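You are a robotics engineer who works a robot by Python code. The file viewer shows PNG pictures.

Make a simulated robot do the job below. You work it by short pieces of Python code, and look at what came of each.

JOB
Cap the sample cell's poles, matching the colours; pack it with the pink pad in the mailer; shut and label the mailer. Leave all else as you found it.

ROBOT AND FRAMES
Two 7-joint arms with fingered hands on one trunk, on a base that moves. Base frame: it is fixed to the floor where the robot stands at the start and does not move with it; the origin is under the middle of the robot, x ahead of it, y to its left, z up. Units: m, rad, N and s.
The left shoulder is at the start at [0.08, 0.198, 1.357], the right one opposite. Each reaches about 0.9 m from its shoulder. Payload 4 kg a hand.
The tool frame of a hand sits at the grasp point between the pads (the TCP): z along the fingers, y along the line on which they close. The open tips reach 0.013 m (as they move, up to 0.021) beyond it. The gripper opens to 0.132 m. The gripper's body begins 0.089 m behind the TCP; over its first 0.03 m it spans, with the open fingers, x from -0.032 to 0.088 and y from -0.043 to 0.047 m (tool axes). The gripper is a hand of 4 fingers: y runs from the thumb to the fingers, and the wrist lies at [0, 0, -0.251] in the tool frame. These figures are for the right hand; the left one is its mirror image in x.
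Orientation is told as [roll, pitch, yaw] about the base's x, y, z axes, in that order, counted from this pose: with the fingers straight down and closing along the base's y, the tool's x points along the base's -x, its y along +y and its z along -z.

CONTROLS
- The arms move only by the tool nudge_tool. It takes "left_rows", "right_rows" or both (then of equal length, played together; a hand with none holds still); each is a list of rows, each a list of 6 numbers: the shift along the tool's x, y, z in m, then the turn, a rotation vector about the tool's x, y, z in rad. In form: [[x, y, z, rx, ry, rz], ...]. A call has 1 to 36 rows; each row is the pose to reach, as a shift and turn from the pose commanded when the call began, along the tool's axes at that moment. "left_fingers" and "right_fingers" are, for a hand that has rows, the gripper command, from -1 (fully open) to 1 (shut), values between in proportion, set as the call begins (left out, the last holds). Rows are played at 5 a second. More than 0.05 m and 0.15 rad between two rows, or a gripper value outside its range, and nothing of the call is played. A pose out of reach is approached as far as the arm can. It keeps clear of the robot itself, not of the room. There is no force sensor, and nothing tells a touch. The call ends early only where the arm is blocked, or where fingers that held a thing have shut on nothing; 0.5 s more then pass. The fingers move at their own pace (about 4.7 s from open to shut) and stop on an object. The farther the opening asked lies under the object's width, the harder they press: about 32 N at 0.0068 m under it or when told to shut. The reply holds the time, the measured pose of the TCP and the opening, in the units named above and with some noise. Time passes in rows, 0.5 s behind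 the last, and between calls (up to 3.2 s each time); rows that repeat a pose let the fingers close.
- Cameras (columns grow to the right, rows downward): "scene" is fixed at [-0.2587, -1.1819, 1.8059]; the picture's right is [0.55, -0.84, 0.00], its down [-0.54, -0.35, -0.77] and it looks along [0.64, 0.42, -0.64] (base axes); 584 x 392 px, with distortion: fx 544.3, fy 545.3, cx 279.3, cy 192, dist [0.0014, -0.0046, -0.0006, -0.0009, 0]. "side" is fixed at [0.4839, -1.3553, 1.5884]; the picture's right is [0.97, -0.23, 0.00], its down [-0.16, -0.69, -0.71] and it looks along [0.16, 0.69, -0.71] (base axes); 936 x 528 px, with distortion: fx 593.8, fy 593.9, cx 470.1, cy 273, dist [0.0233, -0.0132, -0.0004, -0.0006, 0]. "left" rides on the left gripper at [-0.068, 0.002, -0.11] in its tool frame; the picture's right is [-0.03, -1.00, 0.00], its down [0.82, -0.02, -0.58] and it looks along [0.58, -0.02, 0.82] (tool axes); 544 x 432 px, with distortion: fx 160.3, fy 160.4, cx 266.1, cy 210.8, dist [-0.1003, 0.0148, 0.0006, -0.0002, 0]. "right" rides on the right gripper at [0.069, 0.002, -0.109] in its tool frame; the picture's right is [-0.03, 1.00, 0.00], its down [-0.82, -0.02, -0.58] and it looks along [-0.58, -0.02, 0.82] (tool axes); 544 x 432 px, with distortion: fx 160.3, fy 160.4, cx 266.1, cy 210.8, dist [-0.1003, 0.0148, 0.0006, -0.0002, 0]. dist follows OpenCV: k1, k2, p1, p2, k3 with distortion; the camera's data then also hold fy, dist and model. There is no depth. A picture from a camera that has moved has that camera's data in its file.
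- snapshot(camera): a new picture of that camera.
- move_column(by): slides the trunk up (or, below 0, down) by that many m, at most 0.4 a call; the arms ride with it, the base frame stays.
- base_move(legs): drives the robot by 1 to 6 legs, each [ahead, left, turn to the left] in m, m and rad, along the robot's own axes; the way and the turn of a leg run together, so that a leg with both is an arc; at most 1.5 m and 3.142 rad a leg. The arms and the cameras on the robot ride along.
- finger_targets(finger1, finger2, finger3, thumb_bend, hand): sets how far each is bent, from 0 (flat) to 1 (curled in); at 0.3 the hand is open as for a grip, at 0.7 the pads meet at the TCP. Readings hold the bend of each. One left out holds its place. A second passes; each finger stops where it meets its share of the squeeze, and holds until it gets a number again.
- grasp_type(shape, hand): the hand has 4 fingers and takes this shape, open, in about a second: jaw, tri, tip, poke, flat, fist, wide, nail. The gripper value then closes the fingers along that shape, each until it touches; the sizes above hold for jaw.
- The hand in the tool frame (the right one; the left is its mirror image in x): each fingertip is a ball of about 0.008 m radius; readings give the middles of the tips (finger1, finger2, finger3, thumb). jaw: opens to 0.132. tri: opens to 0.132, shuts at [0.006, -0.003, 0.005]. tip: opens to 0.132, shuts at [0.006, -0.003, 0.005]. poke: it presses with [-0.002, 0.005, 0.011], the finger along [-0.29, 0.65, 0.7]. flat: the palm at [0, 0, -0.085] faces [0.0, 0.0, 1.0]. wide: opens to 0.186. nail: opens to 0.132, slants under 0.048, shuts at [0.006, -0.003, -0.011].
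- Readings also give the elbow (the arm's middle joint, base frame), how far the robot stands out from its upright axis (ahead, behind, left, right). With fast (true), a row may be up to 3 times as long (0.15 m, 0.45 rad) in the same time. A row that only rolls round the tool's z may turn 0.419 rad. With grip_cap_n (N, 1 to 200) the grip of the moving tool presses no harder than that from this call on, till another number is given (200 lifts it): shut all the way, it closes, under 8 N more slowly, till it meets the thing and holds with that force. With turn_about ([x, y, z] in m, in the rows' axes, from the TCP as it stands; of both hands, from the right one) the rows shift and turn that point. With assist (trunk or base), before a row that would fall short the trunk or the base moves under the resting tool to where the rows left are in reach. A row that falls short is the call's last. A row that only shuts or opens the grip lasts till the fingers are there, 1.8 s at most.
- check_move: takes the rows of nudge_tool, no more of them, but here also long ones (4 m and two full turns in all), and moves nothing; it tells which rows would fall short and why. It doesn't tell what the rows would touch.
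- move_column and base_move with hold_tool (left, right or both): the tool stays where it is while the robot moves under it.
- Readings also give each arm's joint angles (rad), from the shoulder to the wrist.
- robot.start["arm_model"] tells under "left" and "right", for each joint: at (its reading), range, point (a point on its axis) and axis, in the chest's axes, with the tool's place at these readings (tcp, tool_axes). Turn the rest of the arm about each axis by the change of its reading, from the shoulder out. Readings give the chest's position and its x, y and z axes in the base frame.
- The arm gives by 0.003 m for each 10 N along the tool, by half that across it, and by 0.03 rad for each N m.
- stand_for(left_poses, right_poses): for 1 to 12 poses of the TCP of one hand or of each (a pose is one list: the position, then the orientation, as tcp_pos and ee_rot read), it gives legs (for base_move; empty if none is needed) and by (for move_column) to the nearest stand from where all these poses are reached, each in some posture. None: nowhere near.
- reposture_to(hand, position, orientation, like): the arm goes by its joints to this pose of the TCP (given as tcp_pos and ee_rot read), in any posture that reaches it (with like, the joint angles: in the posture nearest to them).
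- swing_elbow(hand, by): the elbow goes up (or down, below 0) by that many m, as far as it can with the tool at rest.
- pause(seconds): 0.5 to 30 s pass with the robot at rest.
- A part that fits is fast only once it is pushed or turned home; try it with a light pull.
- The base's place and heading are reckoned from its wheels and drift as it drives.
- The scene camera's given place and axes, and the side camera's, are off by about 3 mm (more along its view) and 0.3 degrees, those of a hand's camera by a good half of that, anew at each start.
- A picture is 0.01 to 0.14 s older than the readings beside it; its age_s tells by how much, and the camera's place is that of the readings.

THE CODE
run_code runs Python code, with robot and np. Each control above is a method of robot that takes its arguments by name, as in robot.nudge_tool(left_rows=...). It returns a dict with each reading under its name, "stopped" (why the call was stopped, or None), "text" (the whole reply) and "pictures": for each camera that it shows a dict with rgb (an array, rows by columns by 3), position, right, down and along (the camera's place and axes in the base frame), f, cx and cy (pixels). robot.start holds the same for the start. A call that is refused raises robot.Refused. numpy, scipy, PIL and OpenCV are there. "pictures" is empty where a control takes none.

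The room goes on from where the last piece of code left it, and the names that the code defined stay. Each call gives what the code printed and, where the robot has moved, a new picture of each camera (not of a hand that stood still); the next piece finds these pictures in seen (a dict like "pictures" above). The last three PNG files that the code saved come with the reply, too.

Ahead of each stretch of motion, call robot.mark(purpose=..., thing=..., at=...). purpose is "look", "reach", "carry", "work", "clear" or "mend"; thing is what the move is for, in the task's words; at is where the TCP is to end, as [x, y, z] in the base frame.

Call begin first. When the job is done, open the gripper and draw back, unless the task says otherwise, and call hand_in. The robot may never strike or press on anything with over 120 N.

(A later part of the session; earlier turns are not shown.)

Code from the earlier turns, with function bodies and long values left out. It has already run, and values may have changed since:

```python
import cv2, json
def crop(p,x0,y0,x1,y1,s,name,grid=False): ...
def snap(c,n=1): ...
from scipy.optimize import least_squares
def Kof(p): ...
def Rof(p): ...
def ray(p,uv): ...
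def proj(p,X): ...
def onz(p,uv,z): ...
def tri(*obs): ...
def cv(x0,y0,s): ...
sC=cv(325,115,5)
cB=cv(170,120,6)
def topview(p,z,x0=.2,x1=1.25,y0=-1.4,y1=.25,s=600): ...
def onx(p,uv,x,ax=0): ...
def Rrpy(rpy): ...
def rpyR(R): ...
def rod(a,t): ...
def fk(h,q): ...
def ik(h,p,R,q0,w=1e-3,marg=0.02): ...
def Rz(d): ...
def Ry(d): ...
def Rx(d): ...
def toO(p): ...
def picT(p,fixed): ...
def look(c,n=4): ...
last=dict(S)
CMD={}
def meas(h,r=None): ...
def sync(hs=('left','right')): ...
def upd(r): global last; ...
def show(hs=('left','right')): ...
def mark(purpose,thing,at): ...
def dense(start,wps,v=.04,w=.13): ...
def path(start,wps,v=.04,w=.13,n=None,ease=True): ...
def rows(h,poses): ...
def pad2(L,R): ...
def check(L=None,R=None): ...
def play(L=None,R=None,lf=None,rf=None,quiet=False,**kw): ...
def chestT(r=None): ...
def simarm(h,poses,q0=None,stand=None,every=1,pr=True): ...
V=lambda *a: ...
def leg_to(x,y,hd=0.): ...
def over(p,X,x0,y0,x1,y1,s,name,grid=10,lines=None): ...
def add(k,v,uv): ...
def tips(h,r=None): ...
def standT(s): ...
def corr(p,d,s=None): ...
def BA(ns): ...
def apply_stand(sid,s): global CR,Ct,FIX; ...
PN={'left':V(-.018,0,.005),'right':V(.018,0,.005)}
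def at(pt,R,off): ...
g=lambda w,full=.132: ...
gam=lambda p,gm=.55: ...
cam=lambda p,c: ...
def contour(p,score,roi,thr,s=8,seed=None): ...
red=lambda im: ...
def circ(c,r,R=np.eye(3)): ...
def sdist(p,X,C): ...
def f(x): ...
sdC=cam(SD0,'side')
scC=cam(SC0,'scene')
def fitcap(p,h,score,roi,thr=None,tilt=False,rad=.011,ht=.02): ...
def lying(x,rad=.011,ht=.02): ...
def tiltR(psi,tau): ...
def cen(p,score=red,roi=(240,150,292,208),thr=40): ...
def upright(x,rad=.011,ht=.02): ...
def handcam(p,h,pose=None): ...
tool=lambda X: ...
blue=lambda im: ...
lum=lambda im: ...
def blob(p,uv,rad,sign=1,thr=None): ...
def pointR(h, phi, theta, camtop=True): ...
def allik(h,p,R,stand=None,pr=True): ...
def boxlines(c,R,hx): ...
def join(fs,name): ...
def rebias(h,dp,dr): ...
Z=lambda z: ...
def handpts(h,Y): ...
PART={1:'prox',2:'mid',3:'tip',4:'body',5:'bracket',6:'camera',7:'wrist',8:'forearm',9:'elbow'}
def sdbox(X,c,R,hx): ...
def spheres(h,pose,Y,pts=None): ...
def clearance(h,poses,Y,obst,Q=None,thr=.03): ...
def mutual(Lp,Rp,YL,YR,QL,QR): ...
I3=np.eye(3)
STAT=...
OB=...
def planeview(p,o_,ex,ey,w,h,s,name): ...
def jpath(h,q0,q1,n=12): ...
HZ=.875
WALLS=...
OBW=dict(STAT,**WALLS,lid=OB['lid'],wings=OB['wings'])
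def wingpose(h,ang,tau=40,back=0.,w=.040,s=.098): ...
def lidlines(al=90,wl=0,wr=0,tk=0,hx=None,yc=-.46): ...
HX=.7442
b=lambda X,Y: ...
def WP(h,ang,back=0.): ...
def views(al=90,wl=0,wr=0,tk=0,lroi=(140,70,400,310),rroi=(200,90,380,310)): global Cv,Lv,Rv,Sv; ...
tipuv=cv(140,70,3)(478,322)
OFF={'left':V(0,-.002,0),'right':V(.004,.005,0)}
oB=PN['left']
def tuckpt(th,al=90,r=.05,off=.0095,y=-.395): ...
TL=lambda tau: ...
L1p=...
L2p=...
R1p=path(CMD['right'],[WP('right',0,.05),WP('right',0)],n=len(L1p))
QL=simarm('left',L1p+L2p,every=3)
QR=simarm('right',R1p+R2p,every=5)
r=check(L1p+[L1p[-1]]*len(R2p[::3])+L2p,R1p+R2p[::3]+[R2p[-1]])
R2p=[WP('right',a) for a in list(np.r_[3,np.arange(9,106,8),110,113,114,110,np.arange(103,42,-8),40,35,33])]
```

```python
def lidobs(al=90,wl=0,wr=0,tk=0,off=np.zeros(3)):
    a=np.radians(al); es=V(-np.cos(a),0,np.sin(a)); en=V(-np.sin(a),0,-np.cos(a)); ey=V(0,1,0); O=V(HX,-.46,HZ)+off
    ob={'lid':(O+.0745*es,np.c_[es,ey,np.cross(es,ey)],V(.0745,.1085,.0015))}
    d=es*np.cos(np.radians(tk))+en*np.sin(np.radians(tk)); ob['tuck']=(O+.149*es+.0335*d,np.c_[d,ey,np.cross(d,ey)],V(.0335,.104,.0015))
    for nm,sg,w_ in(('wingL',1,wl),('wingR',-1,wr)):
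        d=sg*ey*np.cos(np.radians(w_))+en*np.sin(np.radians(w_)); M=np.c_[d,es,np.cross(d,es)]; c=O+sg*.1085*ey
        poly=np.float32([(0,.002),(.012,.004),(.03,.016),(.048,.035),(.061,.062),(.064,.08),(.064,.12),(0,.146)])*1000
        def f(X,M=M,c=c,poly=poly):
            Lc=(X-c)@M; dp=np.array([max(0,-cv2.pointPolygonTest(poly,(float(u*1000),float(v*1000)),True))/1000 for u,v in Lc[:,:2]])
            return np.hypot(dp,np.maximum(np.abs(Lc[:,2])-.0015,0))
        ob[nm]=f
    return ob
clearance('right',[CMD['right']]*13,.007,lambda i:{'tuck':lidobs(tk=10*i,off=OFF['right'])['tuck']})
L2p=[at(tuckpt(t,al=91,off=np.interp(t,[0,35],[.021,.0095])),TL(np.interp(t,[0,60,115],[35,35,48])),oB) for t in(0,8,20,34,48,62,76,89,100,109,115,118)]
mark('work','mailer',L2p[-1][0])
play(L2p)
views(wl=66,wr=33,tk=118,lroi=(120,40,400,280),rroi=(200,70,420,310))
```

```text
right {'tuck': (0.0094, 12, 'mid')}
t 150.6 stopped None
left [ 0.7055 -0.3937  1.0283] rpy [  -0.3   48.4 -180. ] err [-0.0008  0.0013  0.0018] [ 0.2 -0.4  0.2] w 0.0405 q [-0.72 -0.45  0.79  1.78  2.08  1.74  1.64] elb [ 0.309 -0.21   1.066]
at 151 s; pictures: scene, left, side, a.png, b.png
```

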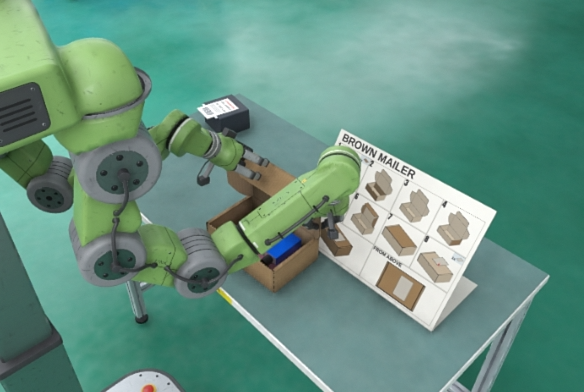

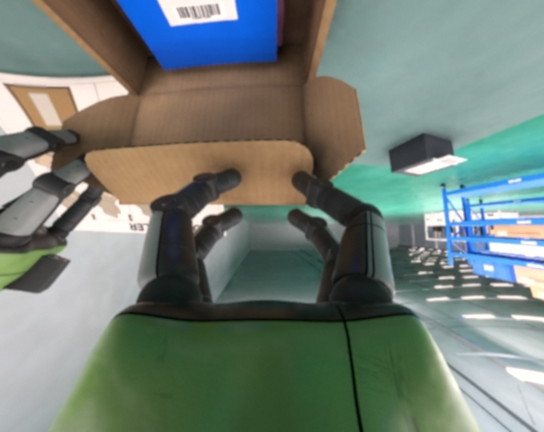

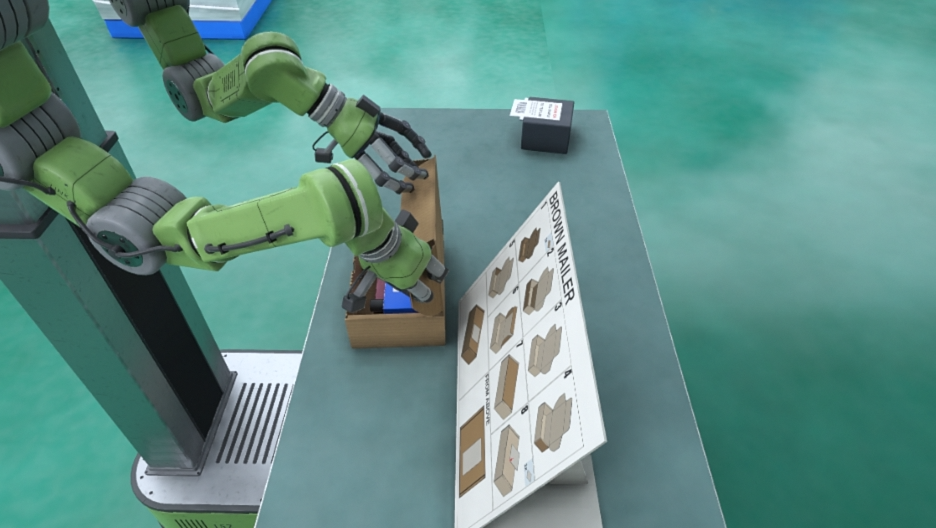

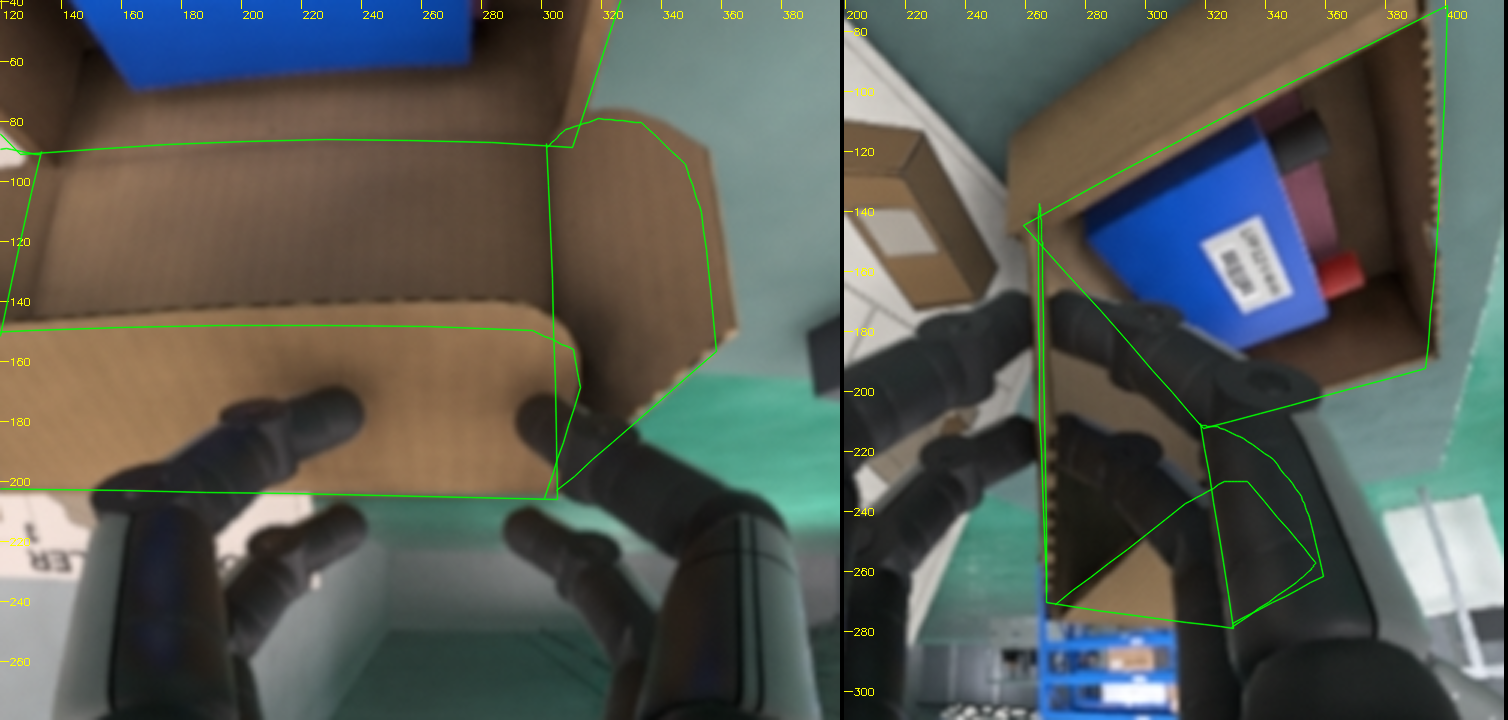

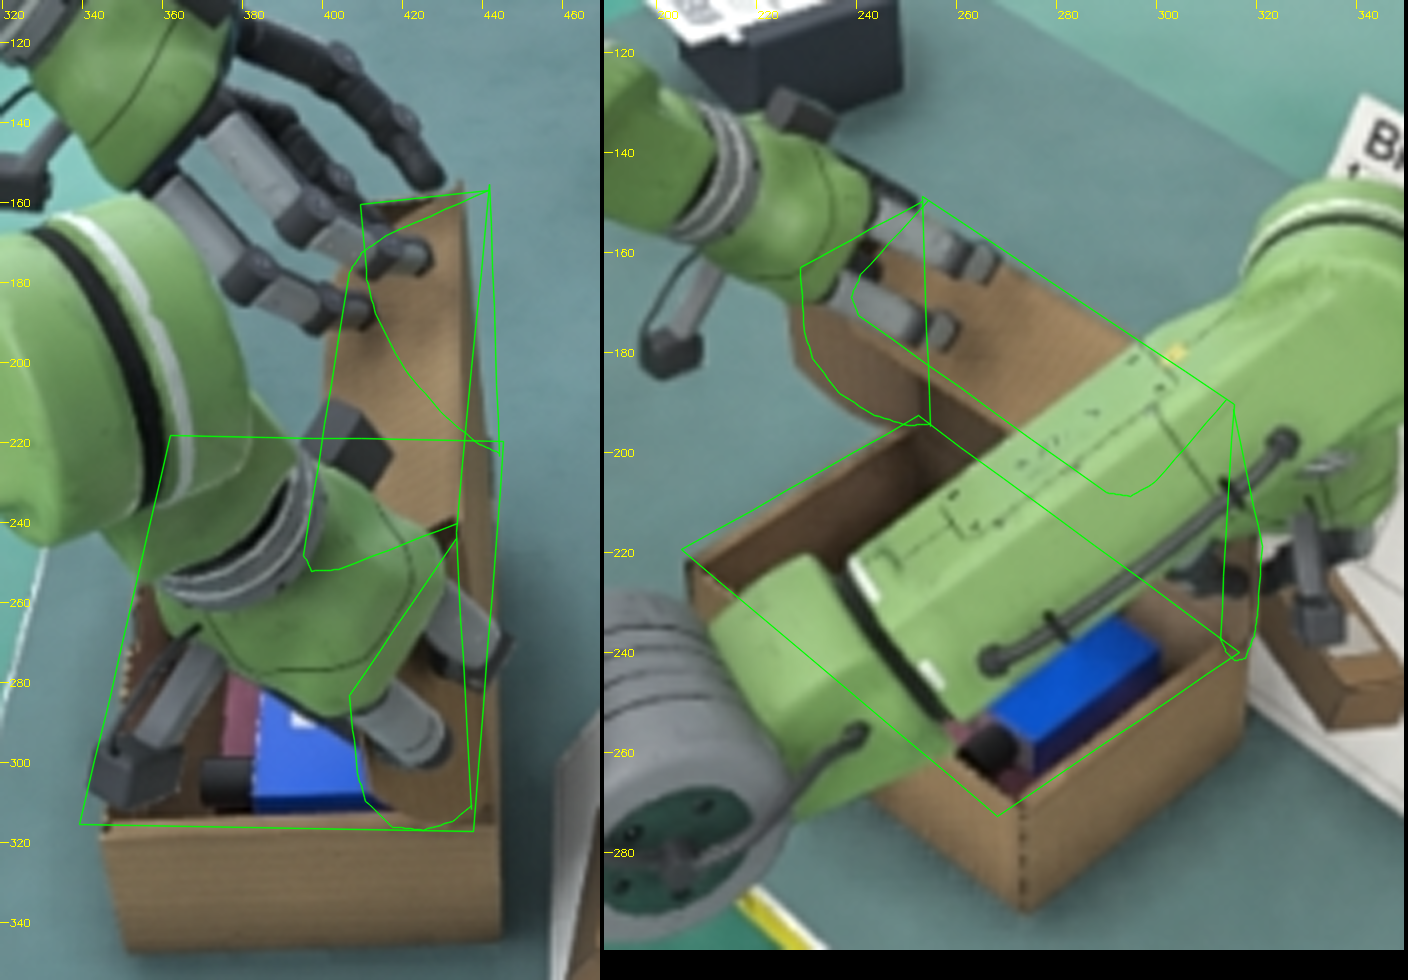

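```python
BP=V(HX,-.46,0.)   # hinge middle x,y and yaw (deg) in the fixed cameras' frame
def BT(X,h=None):
    X=np.array(X,float); return (X-V(HX,-.46,0))@Rz(BP[2]).T+V(BP[0],BP[1],0)+(HO[h] if h else 0)
def BPose(ps,h): return BT(ps[0],h),Rz(BP[2])@ps[1]
def unB(ps,h): return Rz(-BP[2])@(ps[0]-HO[h]-V(BP[0],BP[1],0))+V(HX,-.46,0),Rz(-BP[2])@ps[1]
CORN={'FRb':V(HX-.1545,-.58,.802),'BRb':V(HX+.0015,-.58,.802),'FRt':V(HX-.1545,-.58,.875),'BRt':V(HX+.0015,-.58,.875),'FLt':V(HX-.1545,-.34,.875),'FLb':V(HX-.1545,-.34,.802),'BLt':V(HX+.0015,-.34,.875)}
def fitbox(obs):
    global BP
    def f(x):
        global BP; BP=x; return np.concatenate([proj(p,BT(CORN[k]))-uv for p,k,uv in obs])
    s=least_squares(f,BP.copy(),x_scale=[.001,.001,.3]); BP=s.x; print(BP,s.fun.round(1))
fitbox([(sdC,'FRb',sC(110,1146)),(sdC,'BRb',sC(575,1152)),(sdC,'FRt',sC(77,1004)),(sdC,'FLt',sC(186,519)),(scC,'FRb',cB(594,1038)),(scC,'BRb',cB(873,842)),(scC,'FLt',cB(212,600))]); BP0=BP.copy()
sv=cv(320,110,4); cvv=lambda X,Y:cv(190,110,5)(X-604,Y)
fitbox([(Sv,'FRb',sv(127,953)),(Sv,'BRb',sv(502,940)),(Sv,'FRt',sv(101,836)),(Sv,'BRt',sv(499,819)),(Cv,'FRb',cvv(1024,914)),(Cv,'BRb',cvv(1243,742)),(Cv,'FLt',cvv(685,561))])
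HO={'left':V(.7445,-.4598,0)-V(BP0[0],BP0[1],0),'right':V(.7472,-.4542,.002)-V(BP0[0],BP0[1],0)}; print(HO)
def views(al=90,wl=0,wr=0,tk=0,lroi=(120,50,400,300),rroi=(160,50,420,300)):
    global Lv,Rv,Sv,Cv
    Lv=handcam(look('left',3),'left',CMD['left']);Rv=handcam(look('right',3),'right',CMD['right']);Sv=cam(look('side',3),'side');Cv=cam(look('scene',3),'scene')
    draw(al,wl,wr,tk,lroi,rroi)
def draw(al=90,wl=0,wr=0,tk=0,lroi=(120,50,400,300),rroi=(160,50,420,300)):
    ln=[np.array(l) for l in lidlines(al,wl,wr,tk)+boxlines(V(HX-.0765,-.46,.838),I3,V(.078,.120,.0365))[1:2]]
    over(Lv,None,*lroi,3,'t1.png',20,lines=[BT(l,'left') for l in ln]);over(Rv,None,*rroi,3,'t2.png',20,lines=[BT(l,'right') for l in ln]);join(['t1.png','t2.png'],'a.png')
    ln=[BT(l) for l in ln]
    over(Sv,None,320,110,470,355,4,'t1.png',20,lines=ln);over(Cv,None,190,110,350,300,5,'t2.png',20,lines=ln);join(['t1.png','t2.png'],'b.png')
draw(87,66,33,118)
def sqpt(h,al,ang,w=.03,s=.118,off=.0095):
    sg=1 if h=='left' else -1; a=np.radians(al); es=V(-np.cos(a),0,np.sin(a)); en=V(-np.sin(a),0,-np.cos(a)); ey=V(0,sg,0); t=np.radians(ang)
    return V(HX,-.46,HZ)+.1085*ey+s*es+w*(ey*np.cos(t)+en*np.sin(t))+off*(ey*np.sin(t)-en*np.cos(t))
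oA={'left':V(.018,0,.005),'right':V(-.018,0,.005)}
RS={'left':pointR('left',-90,75,False),'right':pointR('right',90,72,False)}
SQ=lambda h,al,ang,d=(0,0,0):at(sqpt(h,al,ang)+V(*d),RS[h],oA[h])
Lb=[at(tuckpt(t,al=87,y=-.395),TL(np.interp(t,[60,115],[40,48])),oB) for t in(110,95,75,55)]
Lb+=path(Lb[-1],[at((.715,-.34,1.085),tiltR(150,30),oB),SQ('left',88,55,(.006,.03,.03)),SQ('left',88,55,(.004,.012,0))],v=.025,w=.14)
Lp=[BPose(x,'left') for x in Lb]
pr,Rr=CMD['right']
Rp=[(pr,Rr)]*5+[(pr-b_*Rr[:,2],Rr) for b_ in(.003,.012,.028,.045,.058)]
Rp+=path(Rp[-1],[BPose(SQ('right',88,45,(.02,-.028,.045)),'right'),BPose(SQ('right',88,45,(.012,-.014,0)),'right')],v=.02,w=.14)
QL=simarm('left',Lp+[BPose(SQ('left',a,94),'left') for a in(88,70,50,35,20)],every=3); QR=simarm('right',Rp+[BPose(SQ('right',a,94),'right') for a in(88,70,50,35,20)],every=4)
clearance('left',Lb[4:],.028,lidobs(89,66,58,62),thr=.05); clearance('left',Lb[-4:],.008,lidobs(89,66,58,62),thr=.05)
clearance('right',[unB(x,'right') for x in Rp[:10]],.018,{k:v for k,v in lidobs(89,66,58,62).items() if k!='wingR'},thr=.05);clearance('right',[unB(x,'right') for x in Rp[9:]],.018,lidobs(89,66,58,62),thr=.05)
print(len(Lp),len(Rp),Lp[0][0]-CMD['left'][0])
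```

```text
[ 0.7443 -0.4586  0.3584] [ 0.   0.1  0.3  0.1  0.  -0.1 -0.  -0.4  0.1  0.6 -0.1  0.1 -0.2 -0.2]
[ 0.7464 -0.4568  3.6766] [ 0.2 -0.5  0.3 -0.3  0.3  0.1 -0.2  1.3  0.   0.4 -0.4 -0.2 -0.8 -0.1]
{'left': array([ 0.0002, -0.0012,  0.    ]), 'right': array([0.0029, 0.0044, 0.002 ])}
0 e0.000 [-0.78 -0.45  0.81  1.76  1.98  1.84  1.68] elb [ 0.31 -0.21  1.07] wr [ 0.51 -0.41  1.2 ]
3 e0.000 [-0.69 -0.36  1.01  1.63  1.95  2.13  1.39] elb [ 0.35 -0.24  1.09] wr [ 0.55 -0.41  1.27]
6 e0.000 [-0.47 -0.39  1.13  1.63  2.21  2.21  0.96] elb [ 0.36 -0.23  1.11] wr [ 0.58 -0.34  1.3 ]
9 e0.000 [-0.23 -0.39  1.28  1.46  2.4   2.38  0.4 ] elb [ 0.38 -0.22  1.13] wr [ 0.62 -0.27  1.32]
12 e0.000 [-0.09 -0.38  1.4   1.22  2.46  2.49 -0.14] elb [ 0.39 -0.21  1.15] wr [ 0.66 -0.23  1.31]
15 e0.000 [-0.03 -0.32  1.47  0.92  2.43  2.54 -0.62] elb [ 0.41 -0.2   1.17] wr [ 0.7  -0.21  1.28]
18 e0.000 [-0.07 -0.27  1.39  0.84  2.46  2.46 -0.73] elb [ 0.42 -0.21  1.16] wr [ 0.71 -0.23  1.24]
21 e0.000 [-0.18 -0.47  1.37  1.05  2.5   2.4  -0.58] elb [ 0.37 -0.21  1.14] wr [ 0.66 -0.26  1.22]
24 e0.000 [-0.21 -0.63  1.16  1.24  2.68  2.11 -0.4 ] elb [ 0.31 -0.2   1.1 ] wr [ 0.61 -0.27  1.13]
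0 e0.000 [ 0.27 -0.25  0.92  1.37  2.76  2.34 -0.38] elb [ 0.38 -0.62  1.09] wr [ 0.66 -0.7   1.2 ]
4 e0.000 [ 0.27 -0.25  0.92  1.37  2.76  2.34 -0.38] elb [ 0.38 -0.62  1.09] wr [ 0.66 -0.7   1.2 ]
8 e0.000 [ 0.33 -0.29  1.07  1.34  2.65  2.53 -0.52] elb [ 0.39 -0.62  1.11] wr [ 0.65 -0.71  1.24]
12 e0.000 [ 0.31 -0.1   1.22  0.95  2.47  2.68 -0.93] elb [ 0.44 -0.64  1.15] wr [ 0.71 -0.73  1.27]
16 e0.000 [ 0.25  0.09  1.28  0.57  2.33  2.69 -1.32] elb [ 0.48 -0.64  1.2 ] wr [ 0.77 -0.71  1.27]
20 e0.000 [ 0.17 -0.16  1.28  0.81  2.39  2.63 -1.19] elb [ 0.43 -0.62  1.16] wr [ 0.73 -0.67  1.23]
24 e0.000 [ 0.23 -0.5   1.13  1.14  2.58  2.35 -1.09] elb [ 0.34 -0.6   1.1 ] wr [ 0.64 -0.67  1.13]
left {'lid': (0.0301, 15, 'tip'), 'tuck': (0.0062, 0, 'tip'), 'wingL': (0.0059, 15, 'tip')}
left {'lid': (0.0298, 3, 'tip'), 'tuck': (0.0391, 3, 'tip'), 'wingL': (0.0133, 3, 'tip')}
right {'lid': (0.0221, 4, 'tip'), 'tuck': (0.0195, 6, 'prox')}
right {'lid': (0.0356, 10, 'tip'), 'tuck': (0.0267, 0, 'mid'), 'wingR': (0.0133, 10, 'tip')}
20 20 [-0.0127 -0.0014  0.0032]
at 151 s; pictures: a.png, b.png
```

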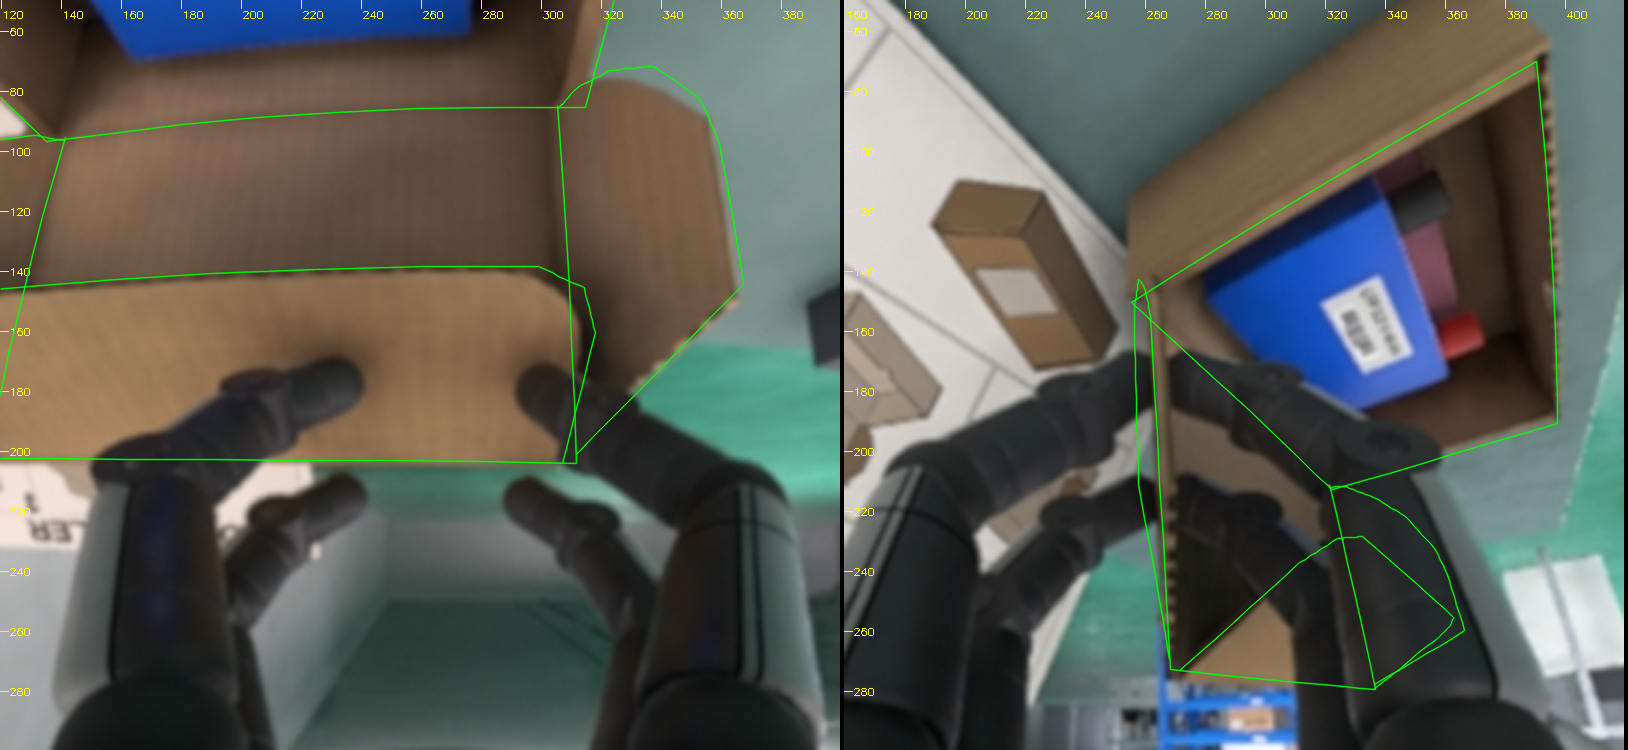

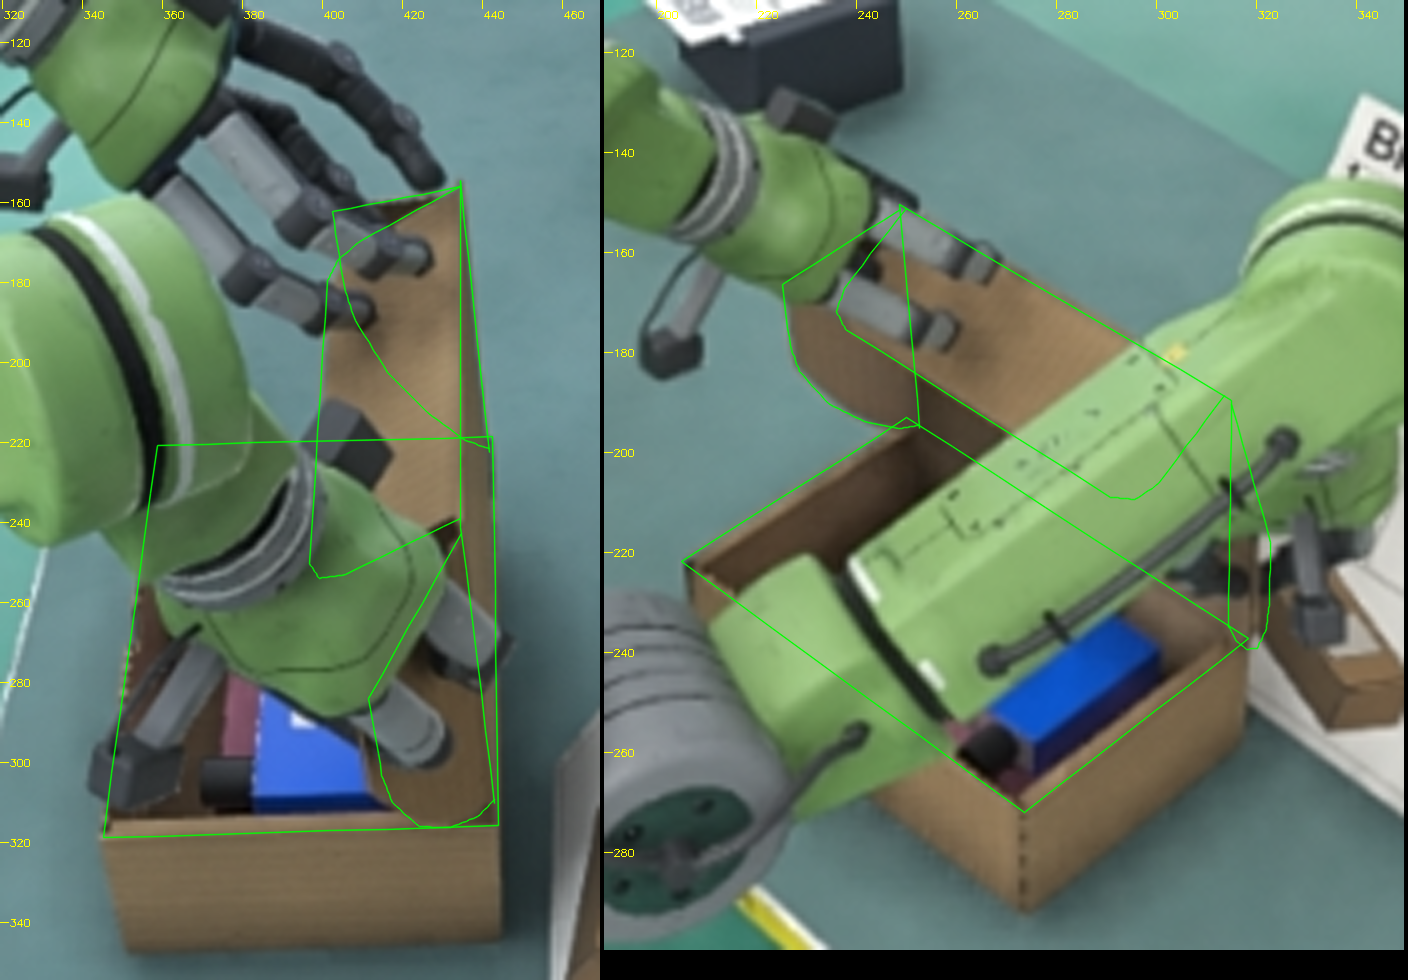

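```python
Lb=[at(tuckpt(t,al=87.5,r=.041,y=-.394),TL(np.interp(t,[60,115],[40,48])),oB) for t in(110,95,75,52)]
Lb+=path(Lb[-1],[at((.72,-.345,1.085),tiltR(155,32),oB),SQ('left',88,55,(.006,.03,.03)),SQ('left',88,55,(.004,.012,0))],v=.025,w=.14)
Lp=[BPose(x,'left') for x in Lb]
Lp[0]=(Lp[0][0],Rz(-2.5)@Lp[0][1]);Lp[1]=(Lp[1][0],Rz(-1.5)@Lp[1][1])
print(Lp[0][0]-CMD['left'][0]); clearance('left',Lb[4:],.028,lidobs(89,66,58,62),thr=.05)
r=check(Lp,Rp); assert 'every row is in reach' in r['text']
mark('reach','mailer',Lp[-1][0])
play(Lp[:4],quiet=True)
play(Lp[4:],Rp[1:],lf=g(.002,.186),rf=g(.02,.186))
views(89,66,58,60)
```

```text
[-0.0033  0.0002  0.0071]
left {'lid': (0.0301, 15, 'tip'), 'tuck': (0.0091, 0, 'tip'), 'wingL': (0.0059, 15, 'tip')}
20 rows: every row is in reach
left fingertips at the last pose, as now bent (base frame): [[0.594, -0.44, 0.983], [0.587, -0.474, 0.992], [0.642, -0.485, 0.992], [0.648, -0.451, 0.983]]
right fingertips at the last pose, as now bent (base frame): [[0.563, -0.802, 0.981], [0.57, -0.768, 0.992], [0.584, -0.771, 0.992], [0.576, -0.805, 0.98]]
t 156.0 stopped None
left [ 0.7145 -0.2946  0.9923] rpy [ 0.  14.8 93.8] err [-0.0024  0.0009 -0.0001] [0.2 0.  0.1] w 0.0 q [-0.08 -0.28  1.37  0.87  2.47  2.45 -0.71] elb [ 0.411 -0.21   1.156]
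right [ 0.7573 -0.6226  0.9905] rpy [  0.1 -18.3  93.5] err [ 0.0037 -0.0009 -0.0031] [ 0.3  0.1 -0.2] w 0.0196 q [ 0.23  0.04  1.15  0.72  2.41  2.6  -1.23] elb [ 0.467 -0.636  1.168]
at 156 s; pictures: scene, right, left, side, a.png, b.png
```

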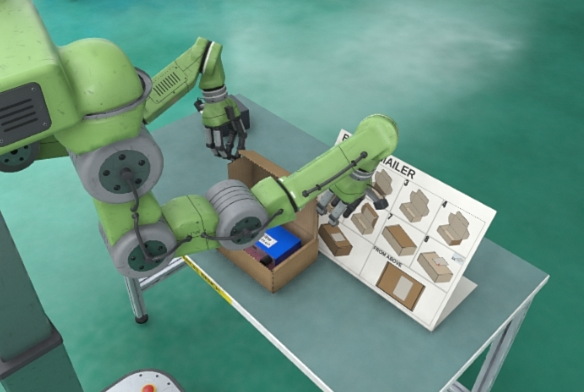

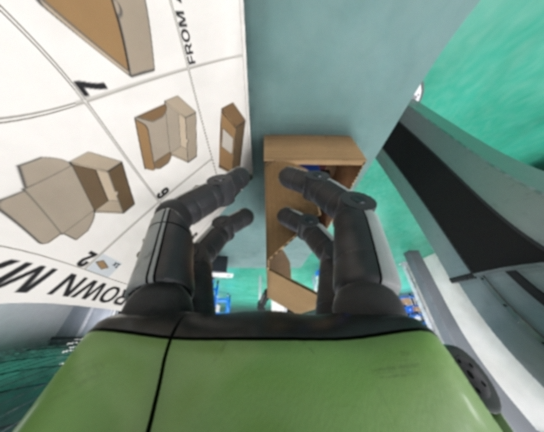

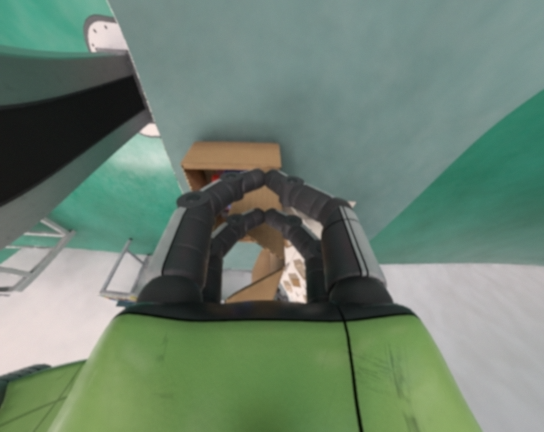

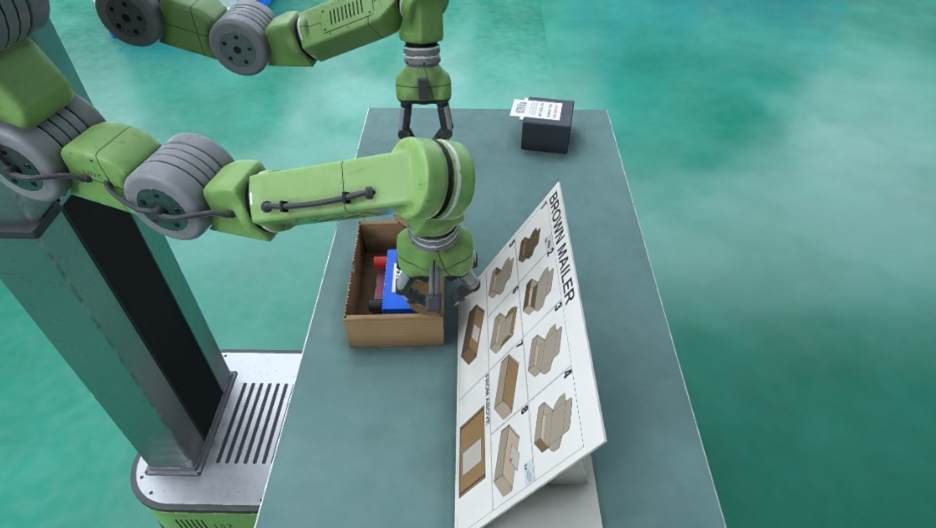

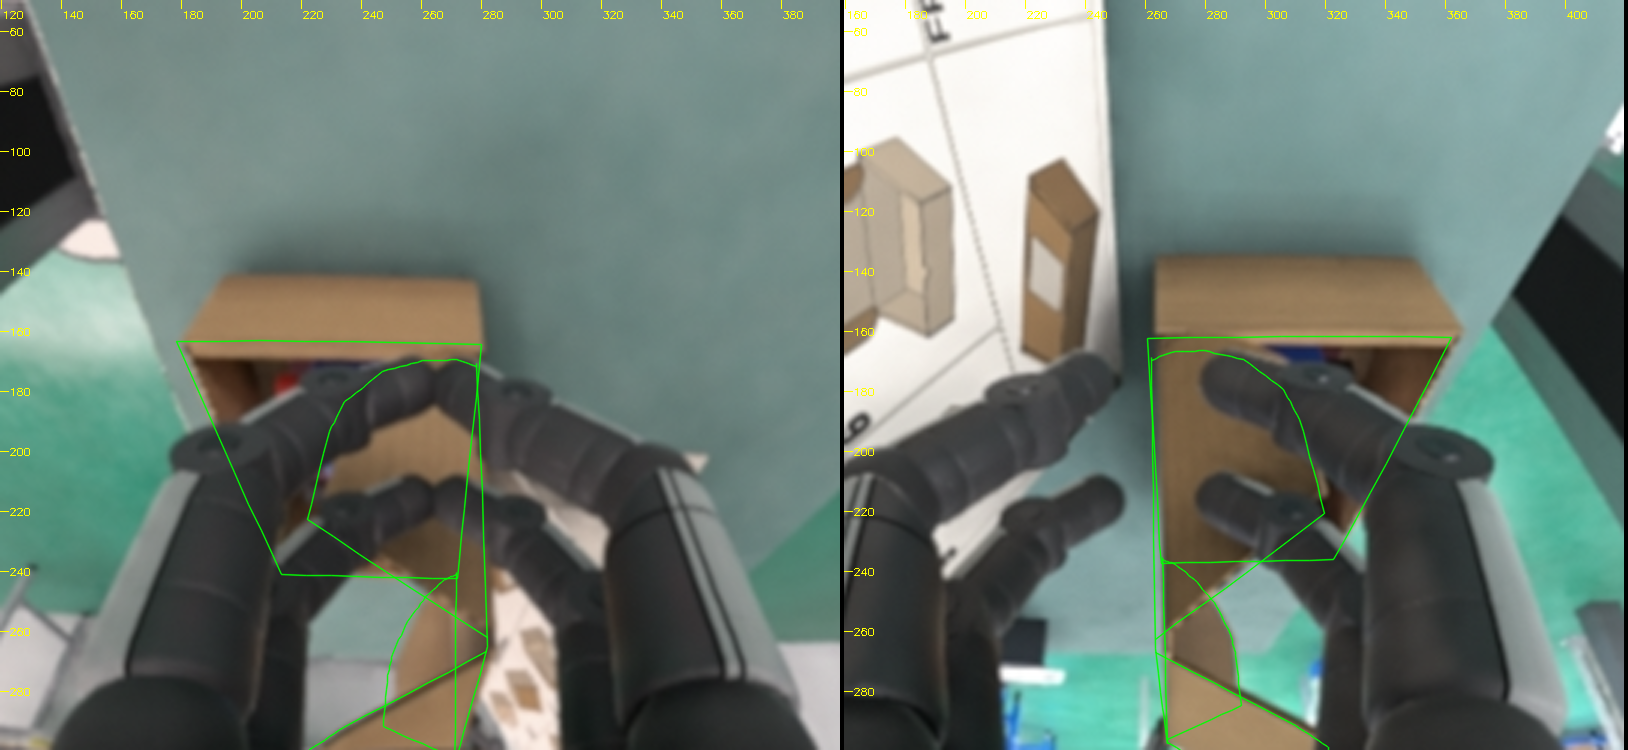

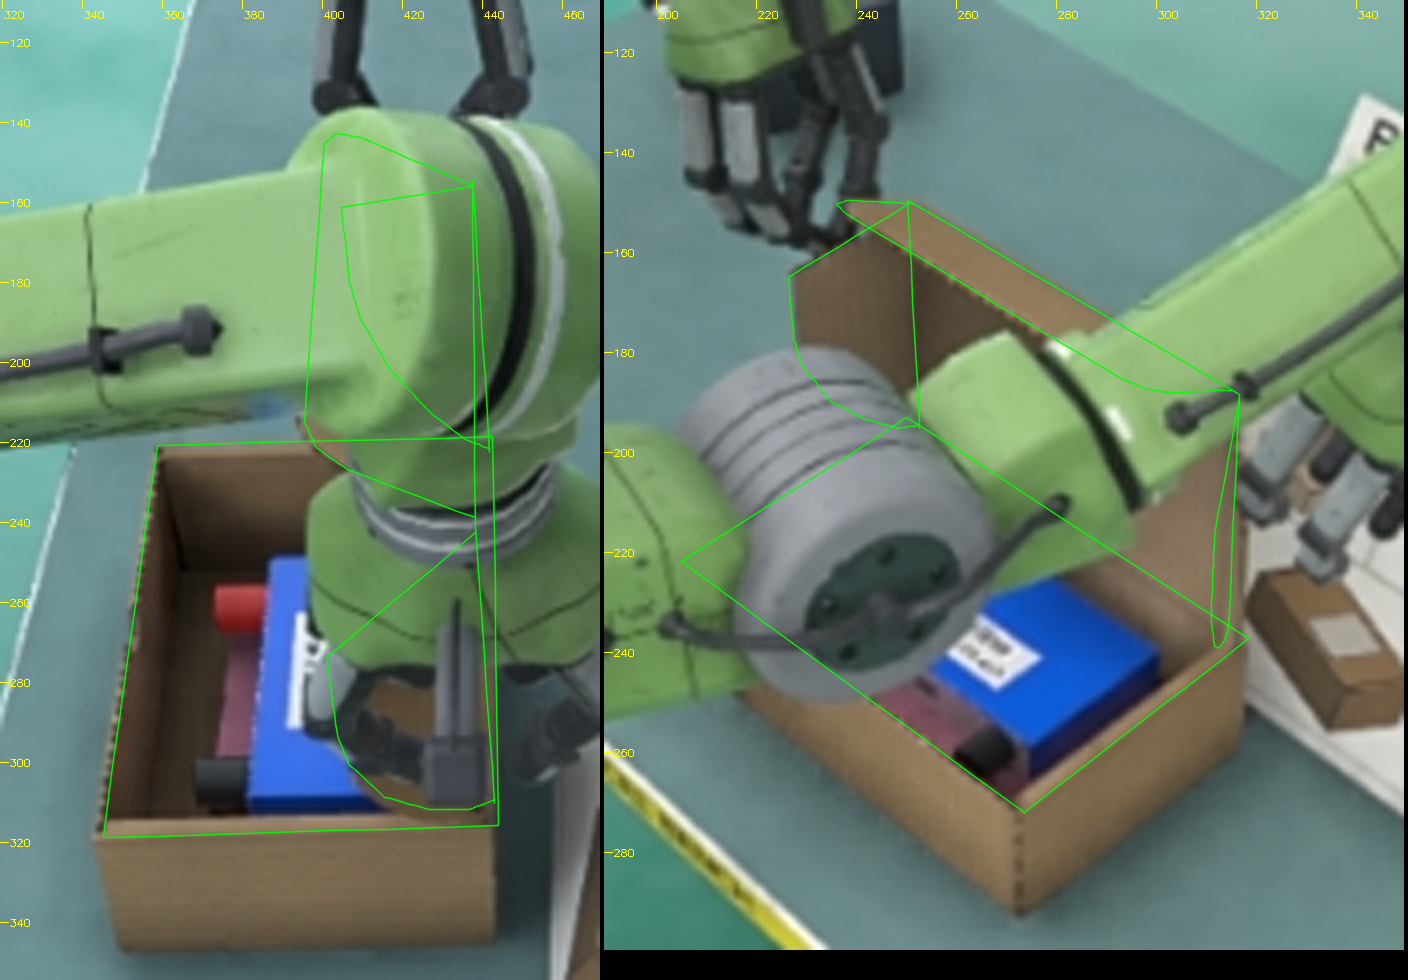

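```python
CORN['BLb']=V(HX+.0015,-.34,.802)
fitbox([(Sv,'FRb',sv(118,952)),(Sv,'BRb',sv(495,943)),(Sv,'FRt',sv(93,836)),(Sv,'BRt',sv(492,823)),(Sv,'FLt',sv(157,444)),(Cv,'FRb',cvv(1019,917)),(Cv,'BRb',cvv(1240,746))])
lv=cv(120,50,3); rv=lambda X,Y:cv(160,50,3)(X-844,Y)
def fitHO(h,p,obs):
    s=least_squares(lambda x:np.r_[np.concatenate([proj(p,BT(CORN[k])+x)-uv for k,uv in obs]),(x[2]-HO[h][2])/.002],HO[h],x_scale=.001); HO[h]=s.x; print(h,s.x,s.fun.round(1))
fitHO('left',Lv,[('FLb',lv(222,275)),('BLb',lv(477,280)),('FLt',lv(183,342)),('BLt',lv(485,343))])
fitHO('right',Rv,[('BRb',rv(1157,257)),('FRb',rv(1412,257)),('FRt',rv(1464,332)),('BRt',rv(1153,333))])
Lb=[SQ('left',89,55,(.003,.009,0))]*3+[SQ('left',89,a) for a in(56,64,72,80,87,92,95)]
Rb=[SQ('right',89,45,(.009,-.011,0)),SQ('right',89,45,(.005,-.006,0)),SQ('right',89,46)]+[SQ('right',89,a) for a in(54,63,72,80,87,92,95)]
clearance('left',[SQ('left',a,95) for a in range(90,19,-10)],.007,lambda i:dict(lidobs(90-10*i,95,95,62),**{k:(v[0]-V(.003,0,0),v[1],v[2]) for k,v in WALLS.items()}))
mark('work','mailer',BPose(SQ('left',30,95),'left')[0])
play([BPose(x,'left') for x in Lb],[BPose(x,'right') for x in Rb],rf=g(.002,.186))
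Lb=[SQ('left',a,95) for a in(87,83,78,72,67,65)];Rb=[SQ('right',a,95) for a in(87,83,78,72,67,65)]
views(89,95,95,62)
```

```text
[ 0.7447 -0.4583  3.0137] [ 0.6 -0.4  0.1 -0.4  0.3 -0.  -0.4  1.  -0.3 -0.2 -0.1  0.5 -0.2 -0. ]
left [ 0.0027 -0.0018 -0.0008] [ 0.8 -0.5  0.3 -0.5 -0.8 -0.4 -0.1  1.4 -0.4]
right [0.0023 0.0004 0.0025] [-0.6 -0.1  0.6  0.8 -0.6  0.1  0.5 -0.8  0.2]
left {'lid': (0.0033, 2, 'mid'), 'tuck': (0.0098, 7, 'mid'), 'wingL': (-0.0006, 1, 'tip'), 'wF': (0.0177, 7, 'tip'), 'wL': (0.004, 7, 'tip')}
t 158.5 stopped None
left [ 0.7083 -0.3264  0.9924] rpy [ 0.1 14.8 93.4] err [0.0007 0.0016 0.0006] [0.2 0.1 0.4] w 0.0002 q [-0.16 -0.29  1.35  0.91  2.47  2.44 -0.63] elb [ 0.41  -0.215  1.153]
right [ 0.723  -0.594   0.9921] rpy [  0.2 -18.4  93.1] err [ 0.0017 -0.0005 -0.002 ] [0.4 0.2 0.1] w 0.0 q [ 0.18 -0.16  1.27  0.83  2.37  2.66 -1.21] elb [ 0.433 -0.62   1.158]
at 158 s; pictures: scene, right, left, side, a.png, b.png
```

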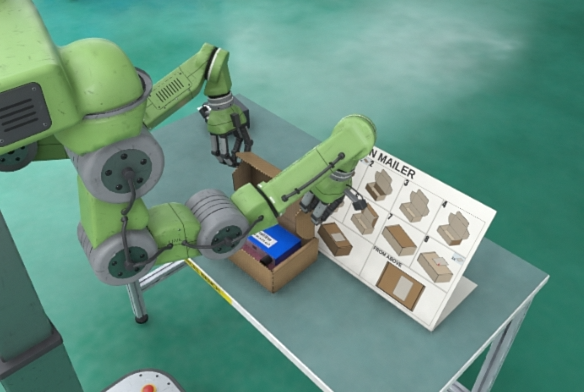

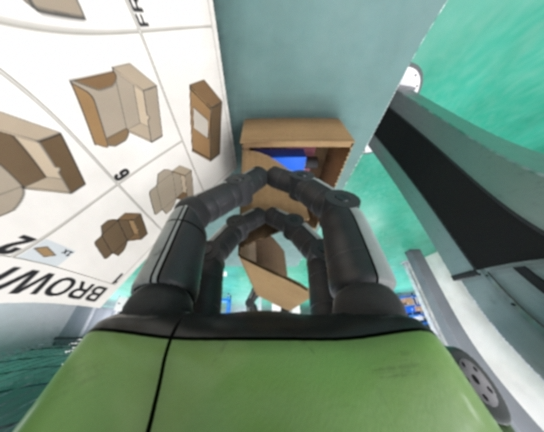

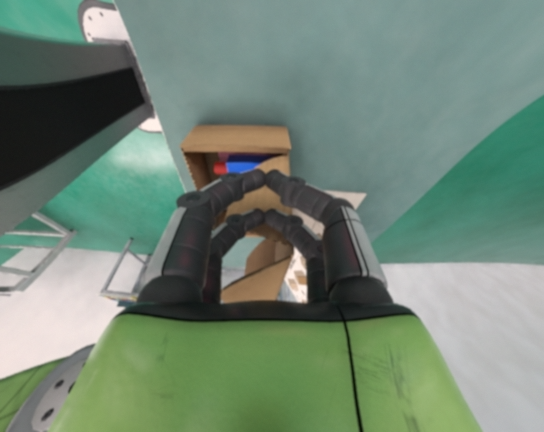

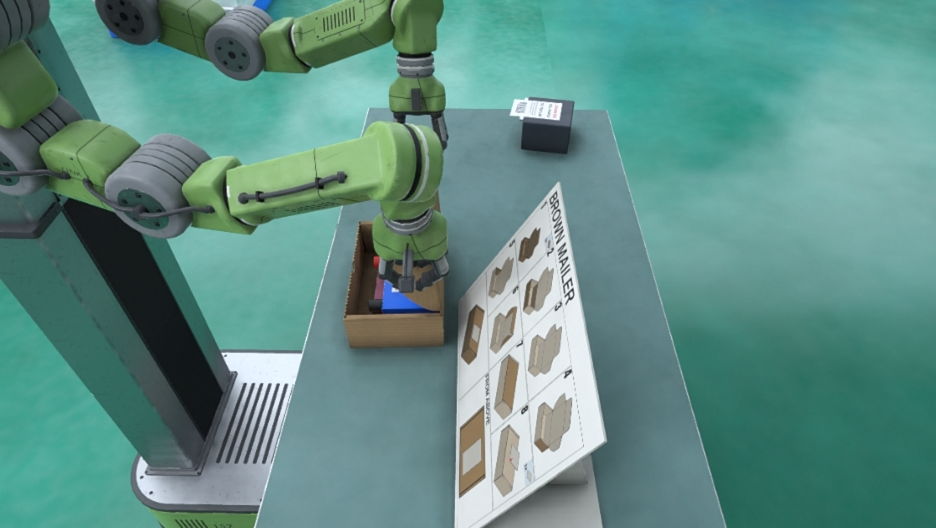

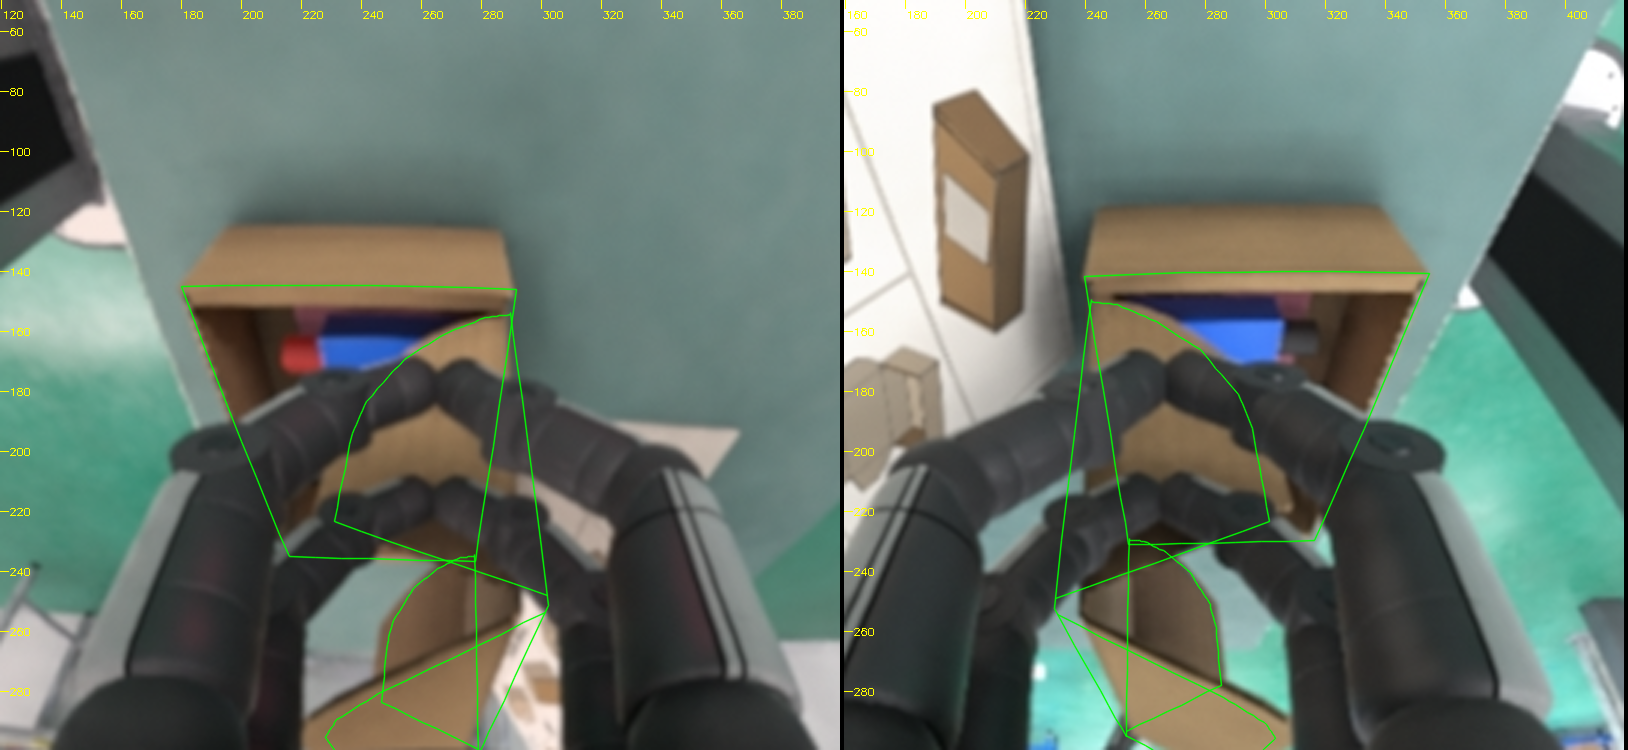

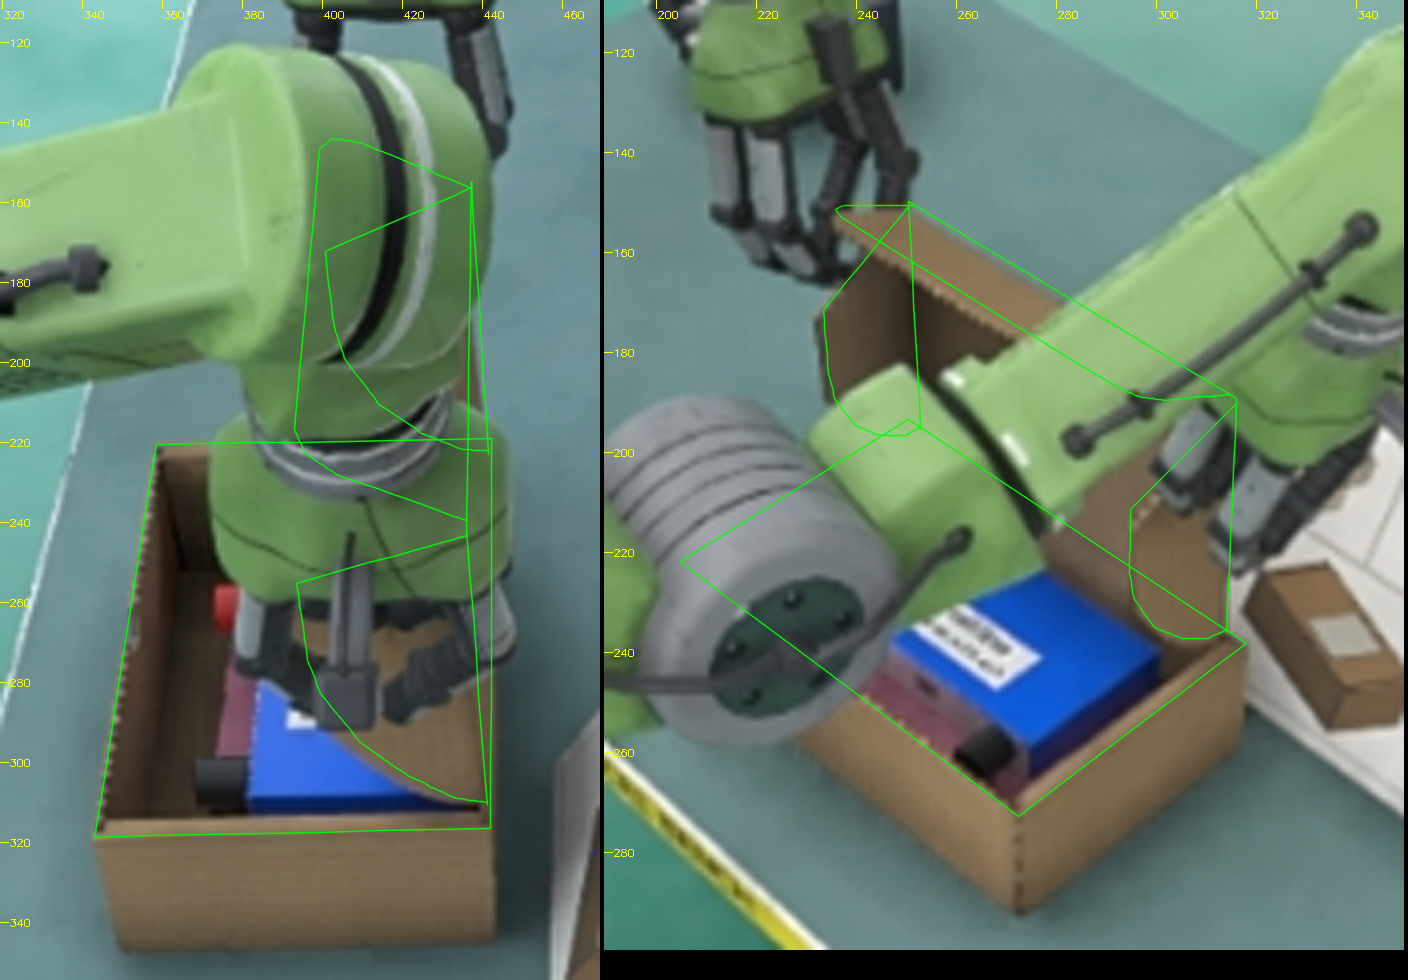

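```python
print(PART); print(len(Lb),len(Rb)); print(STAT.keys(), OB.keys(), WALLS.keys())
views(86,95,95,62)
```

```text
{1: 'prox', 2: 'mid', 3: 'tip', 4: 'body', 5: 'bracket', 6: 'camera', 7: 'wrist', 8: 'forearm', 9: 'elbow'}
6 6
dict_keys(['table', 'card', 'printer']) dict_keys(['table', 'card', 'printer', 'cell', 'box', 'lid', 'wings']) dict_keys(['wF', 'wB', 'wL', 'wR'])
at 158 s; pictures: a.png, b.png
```

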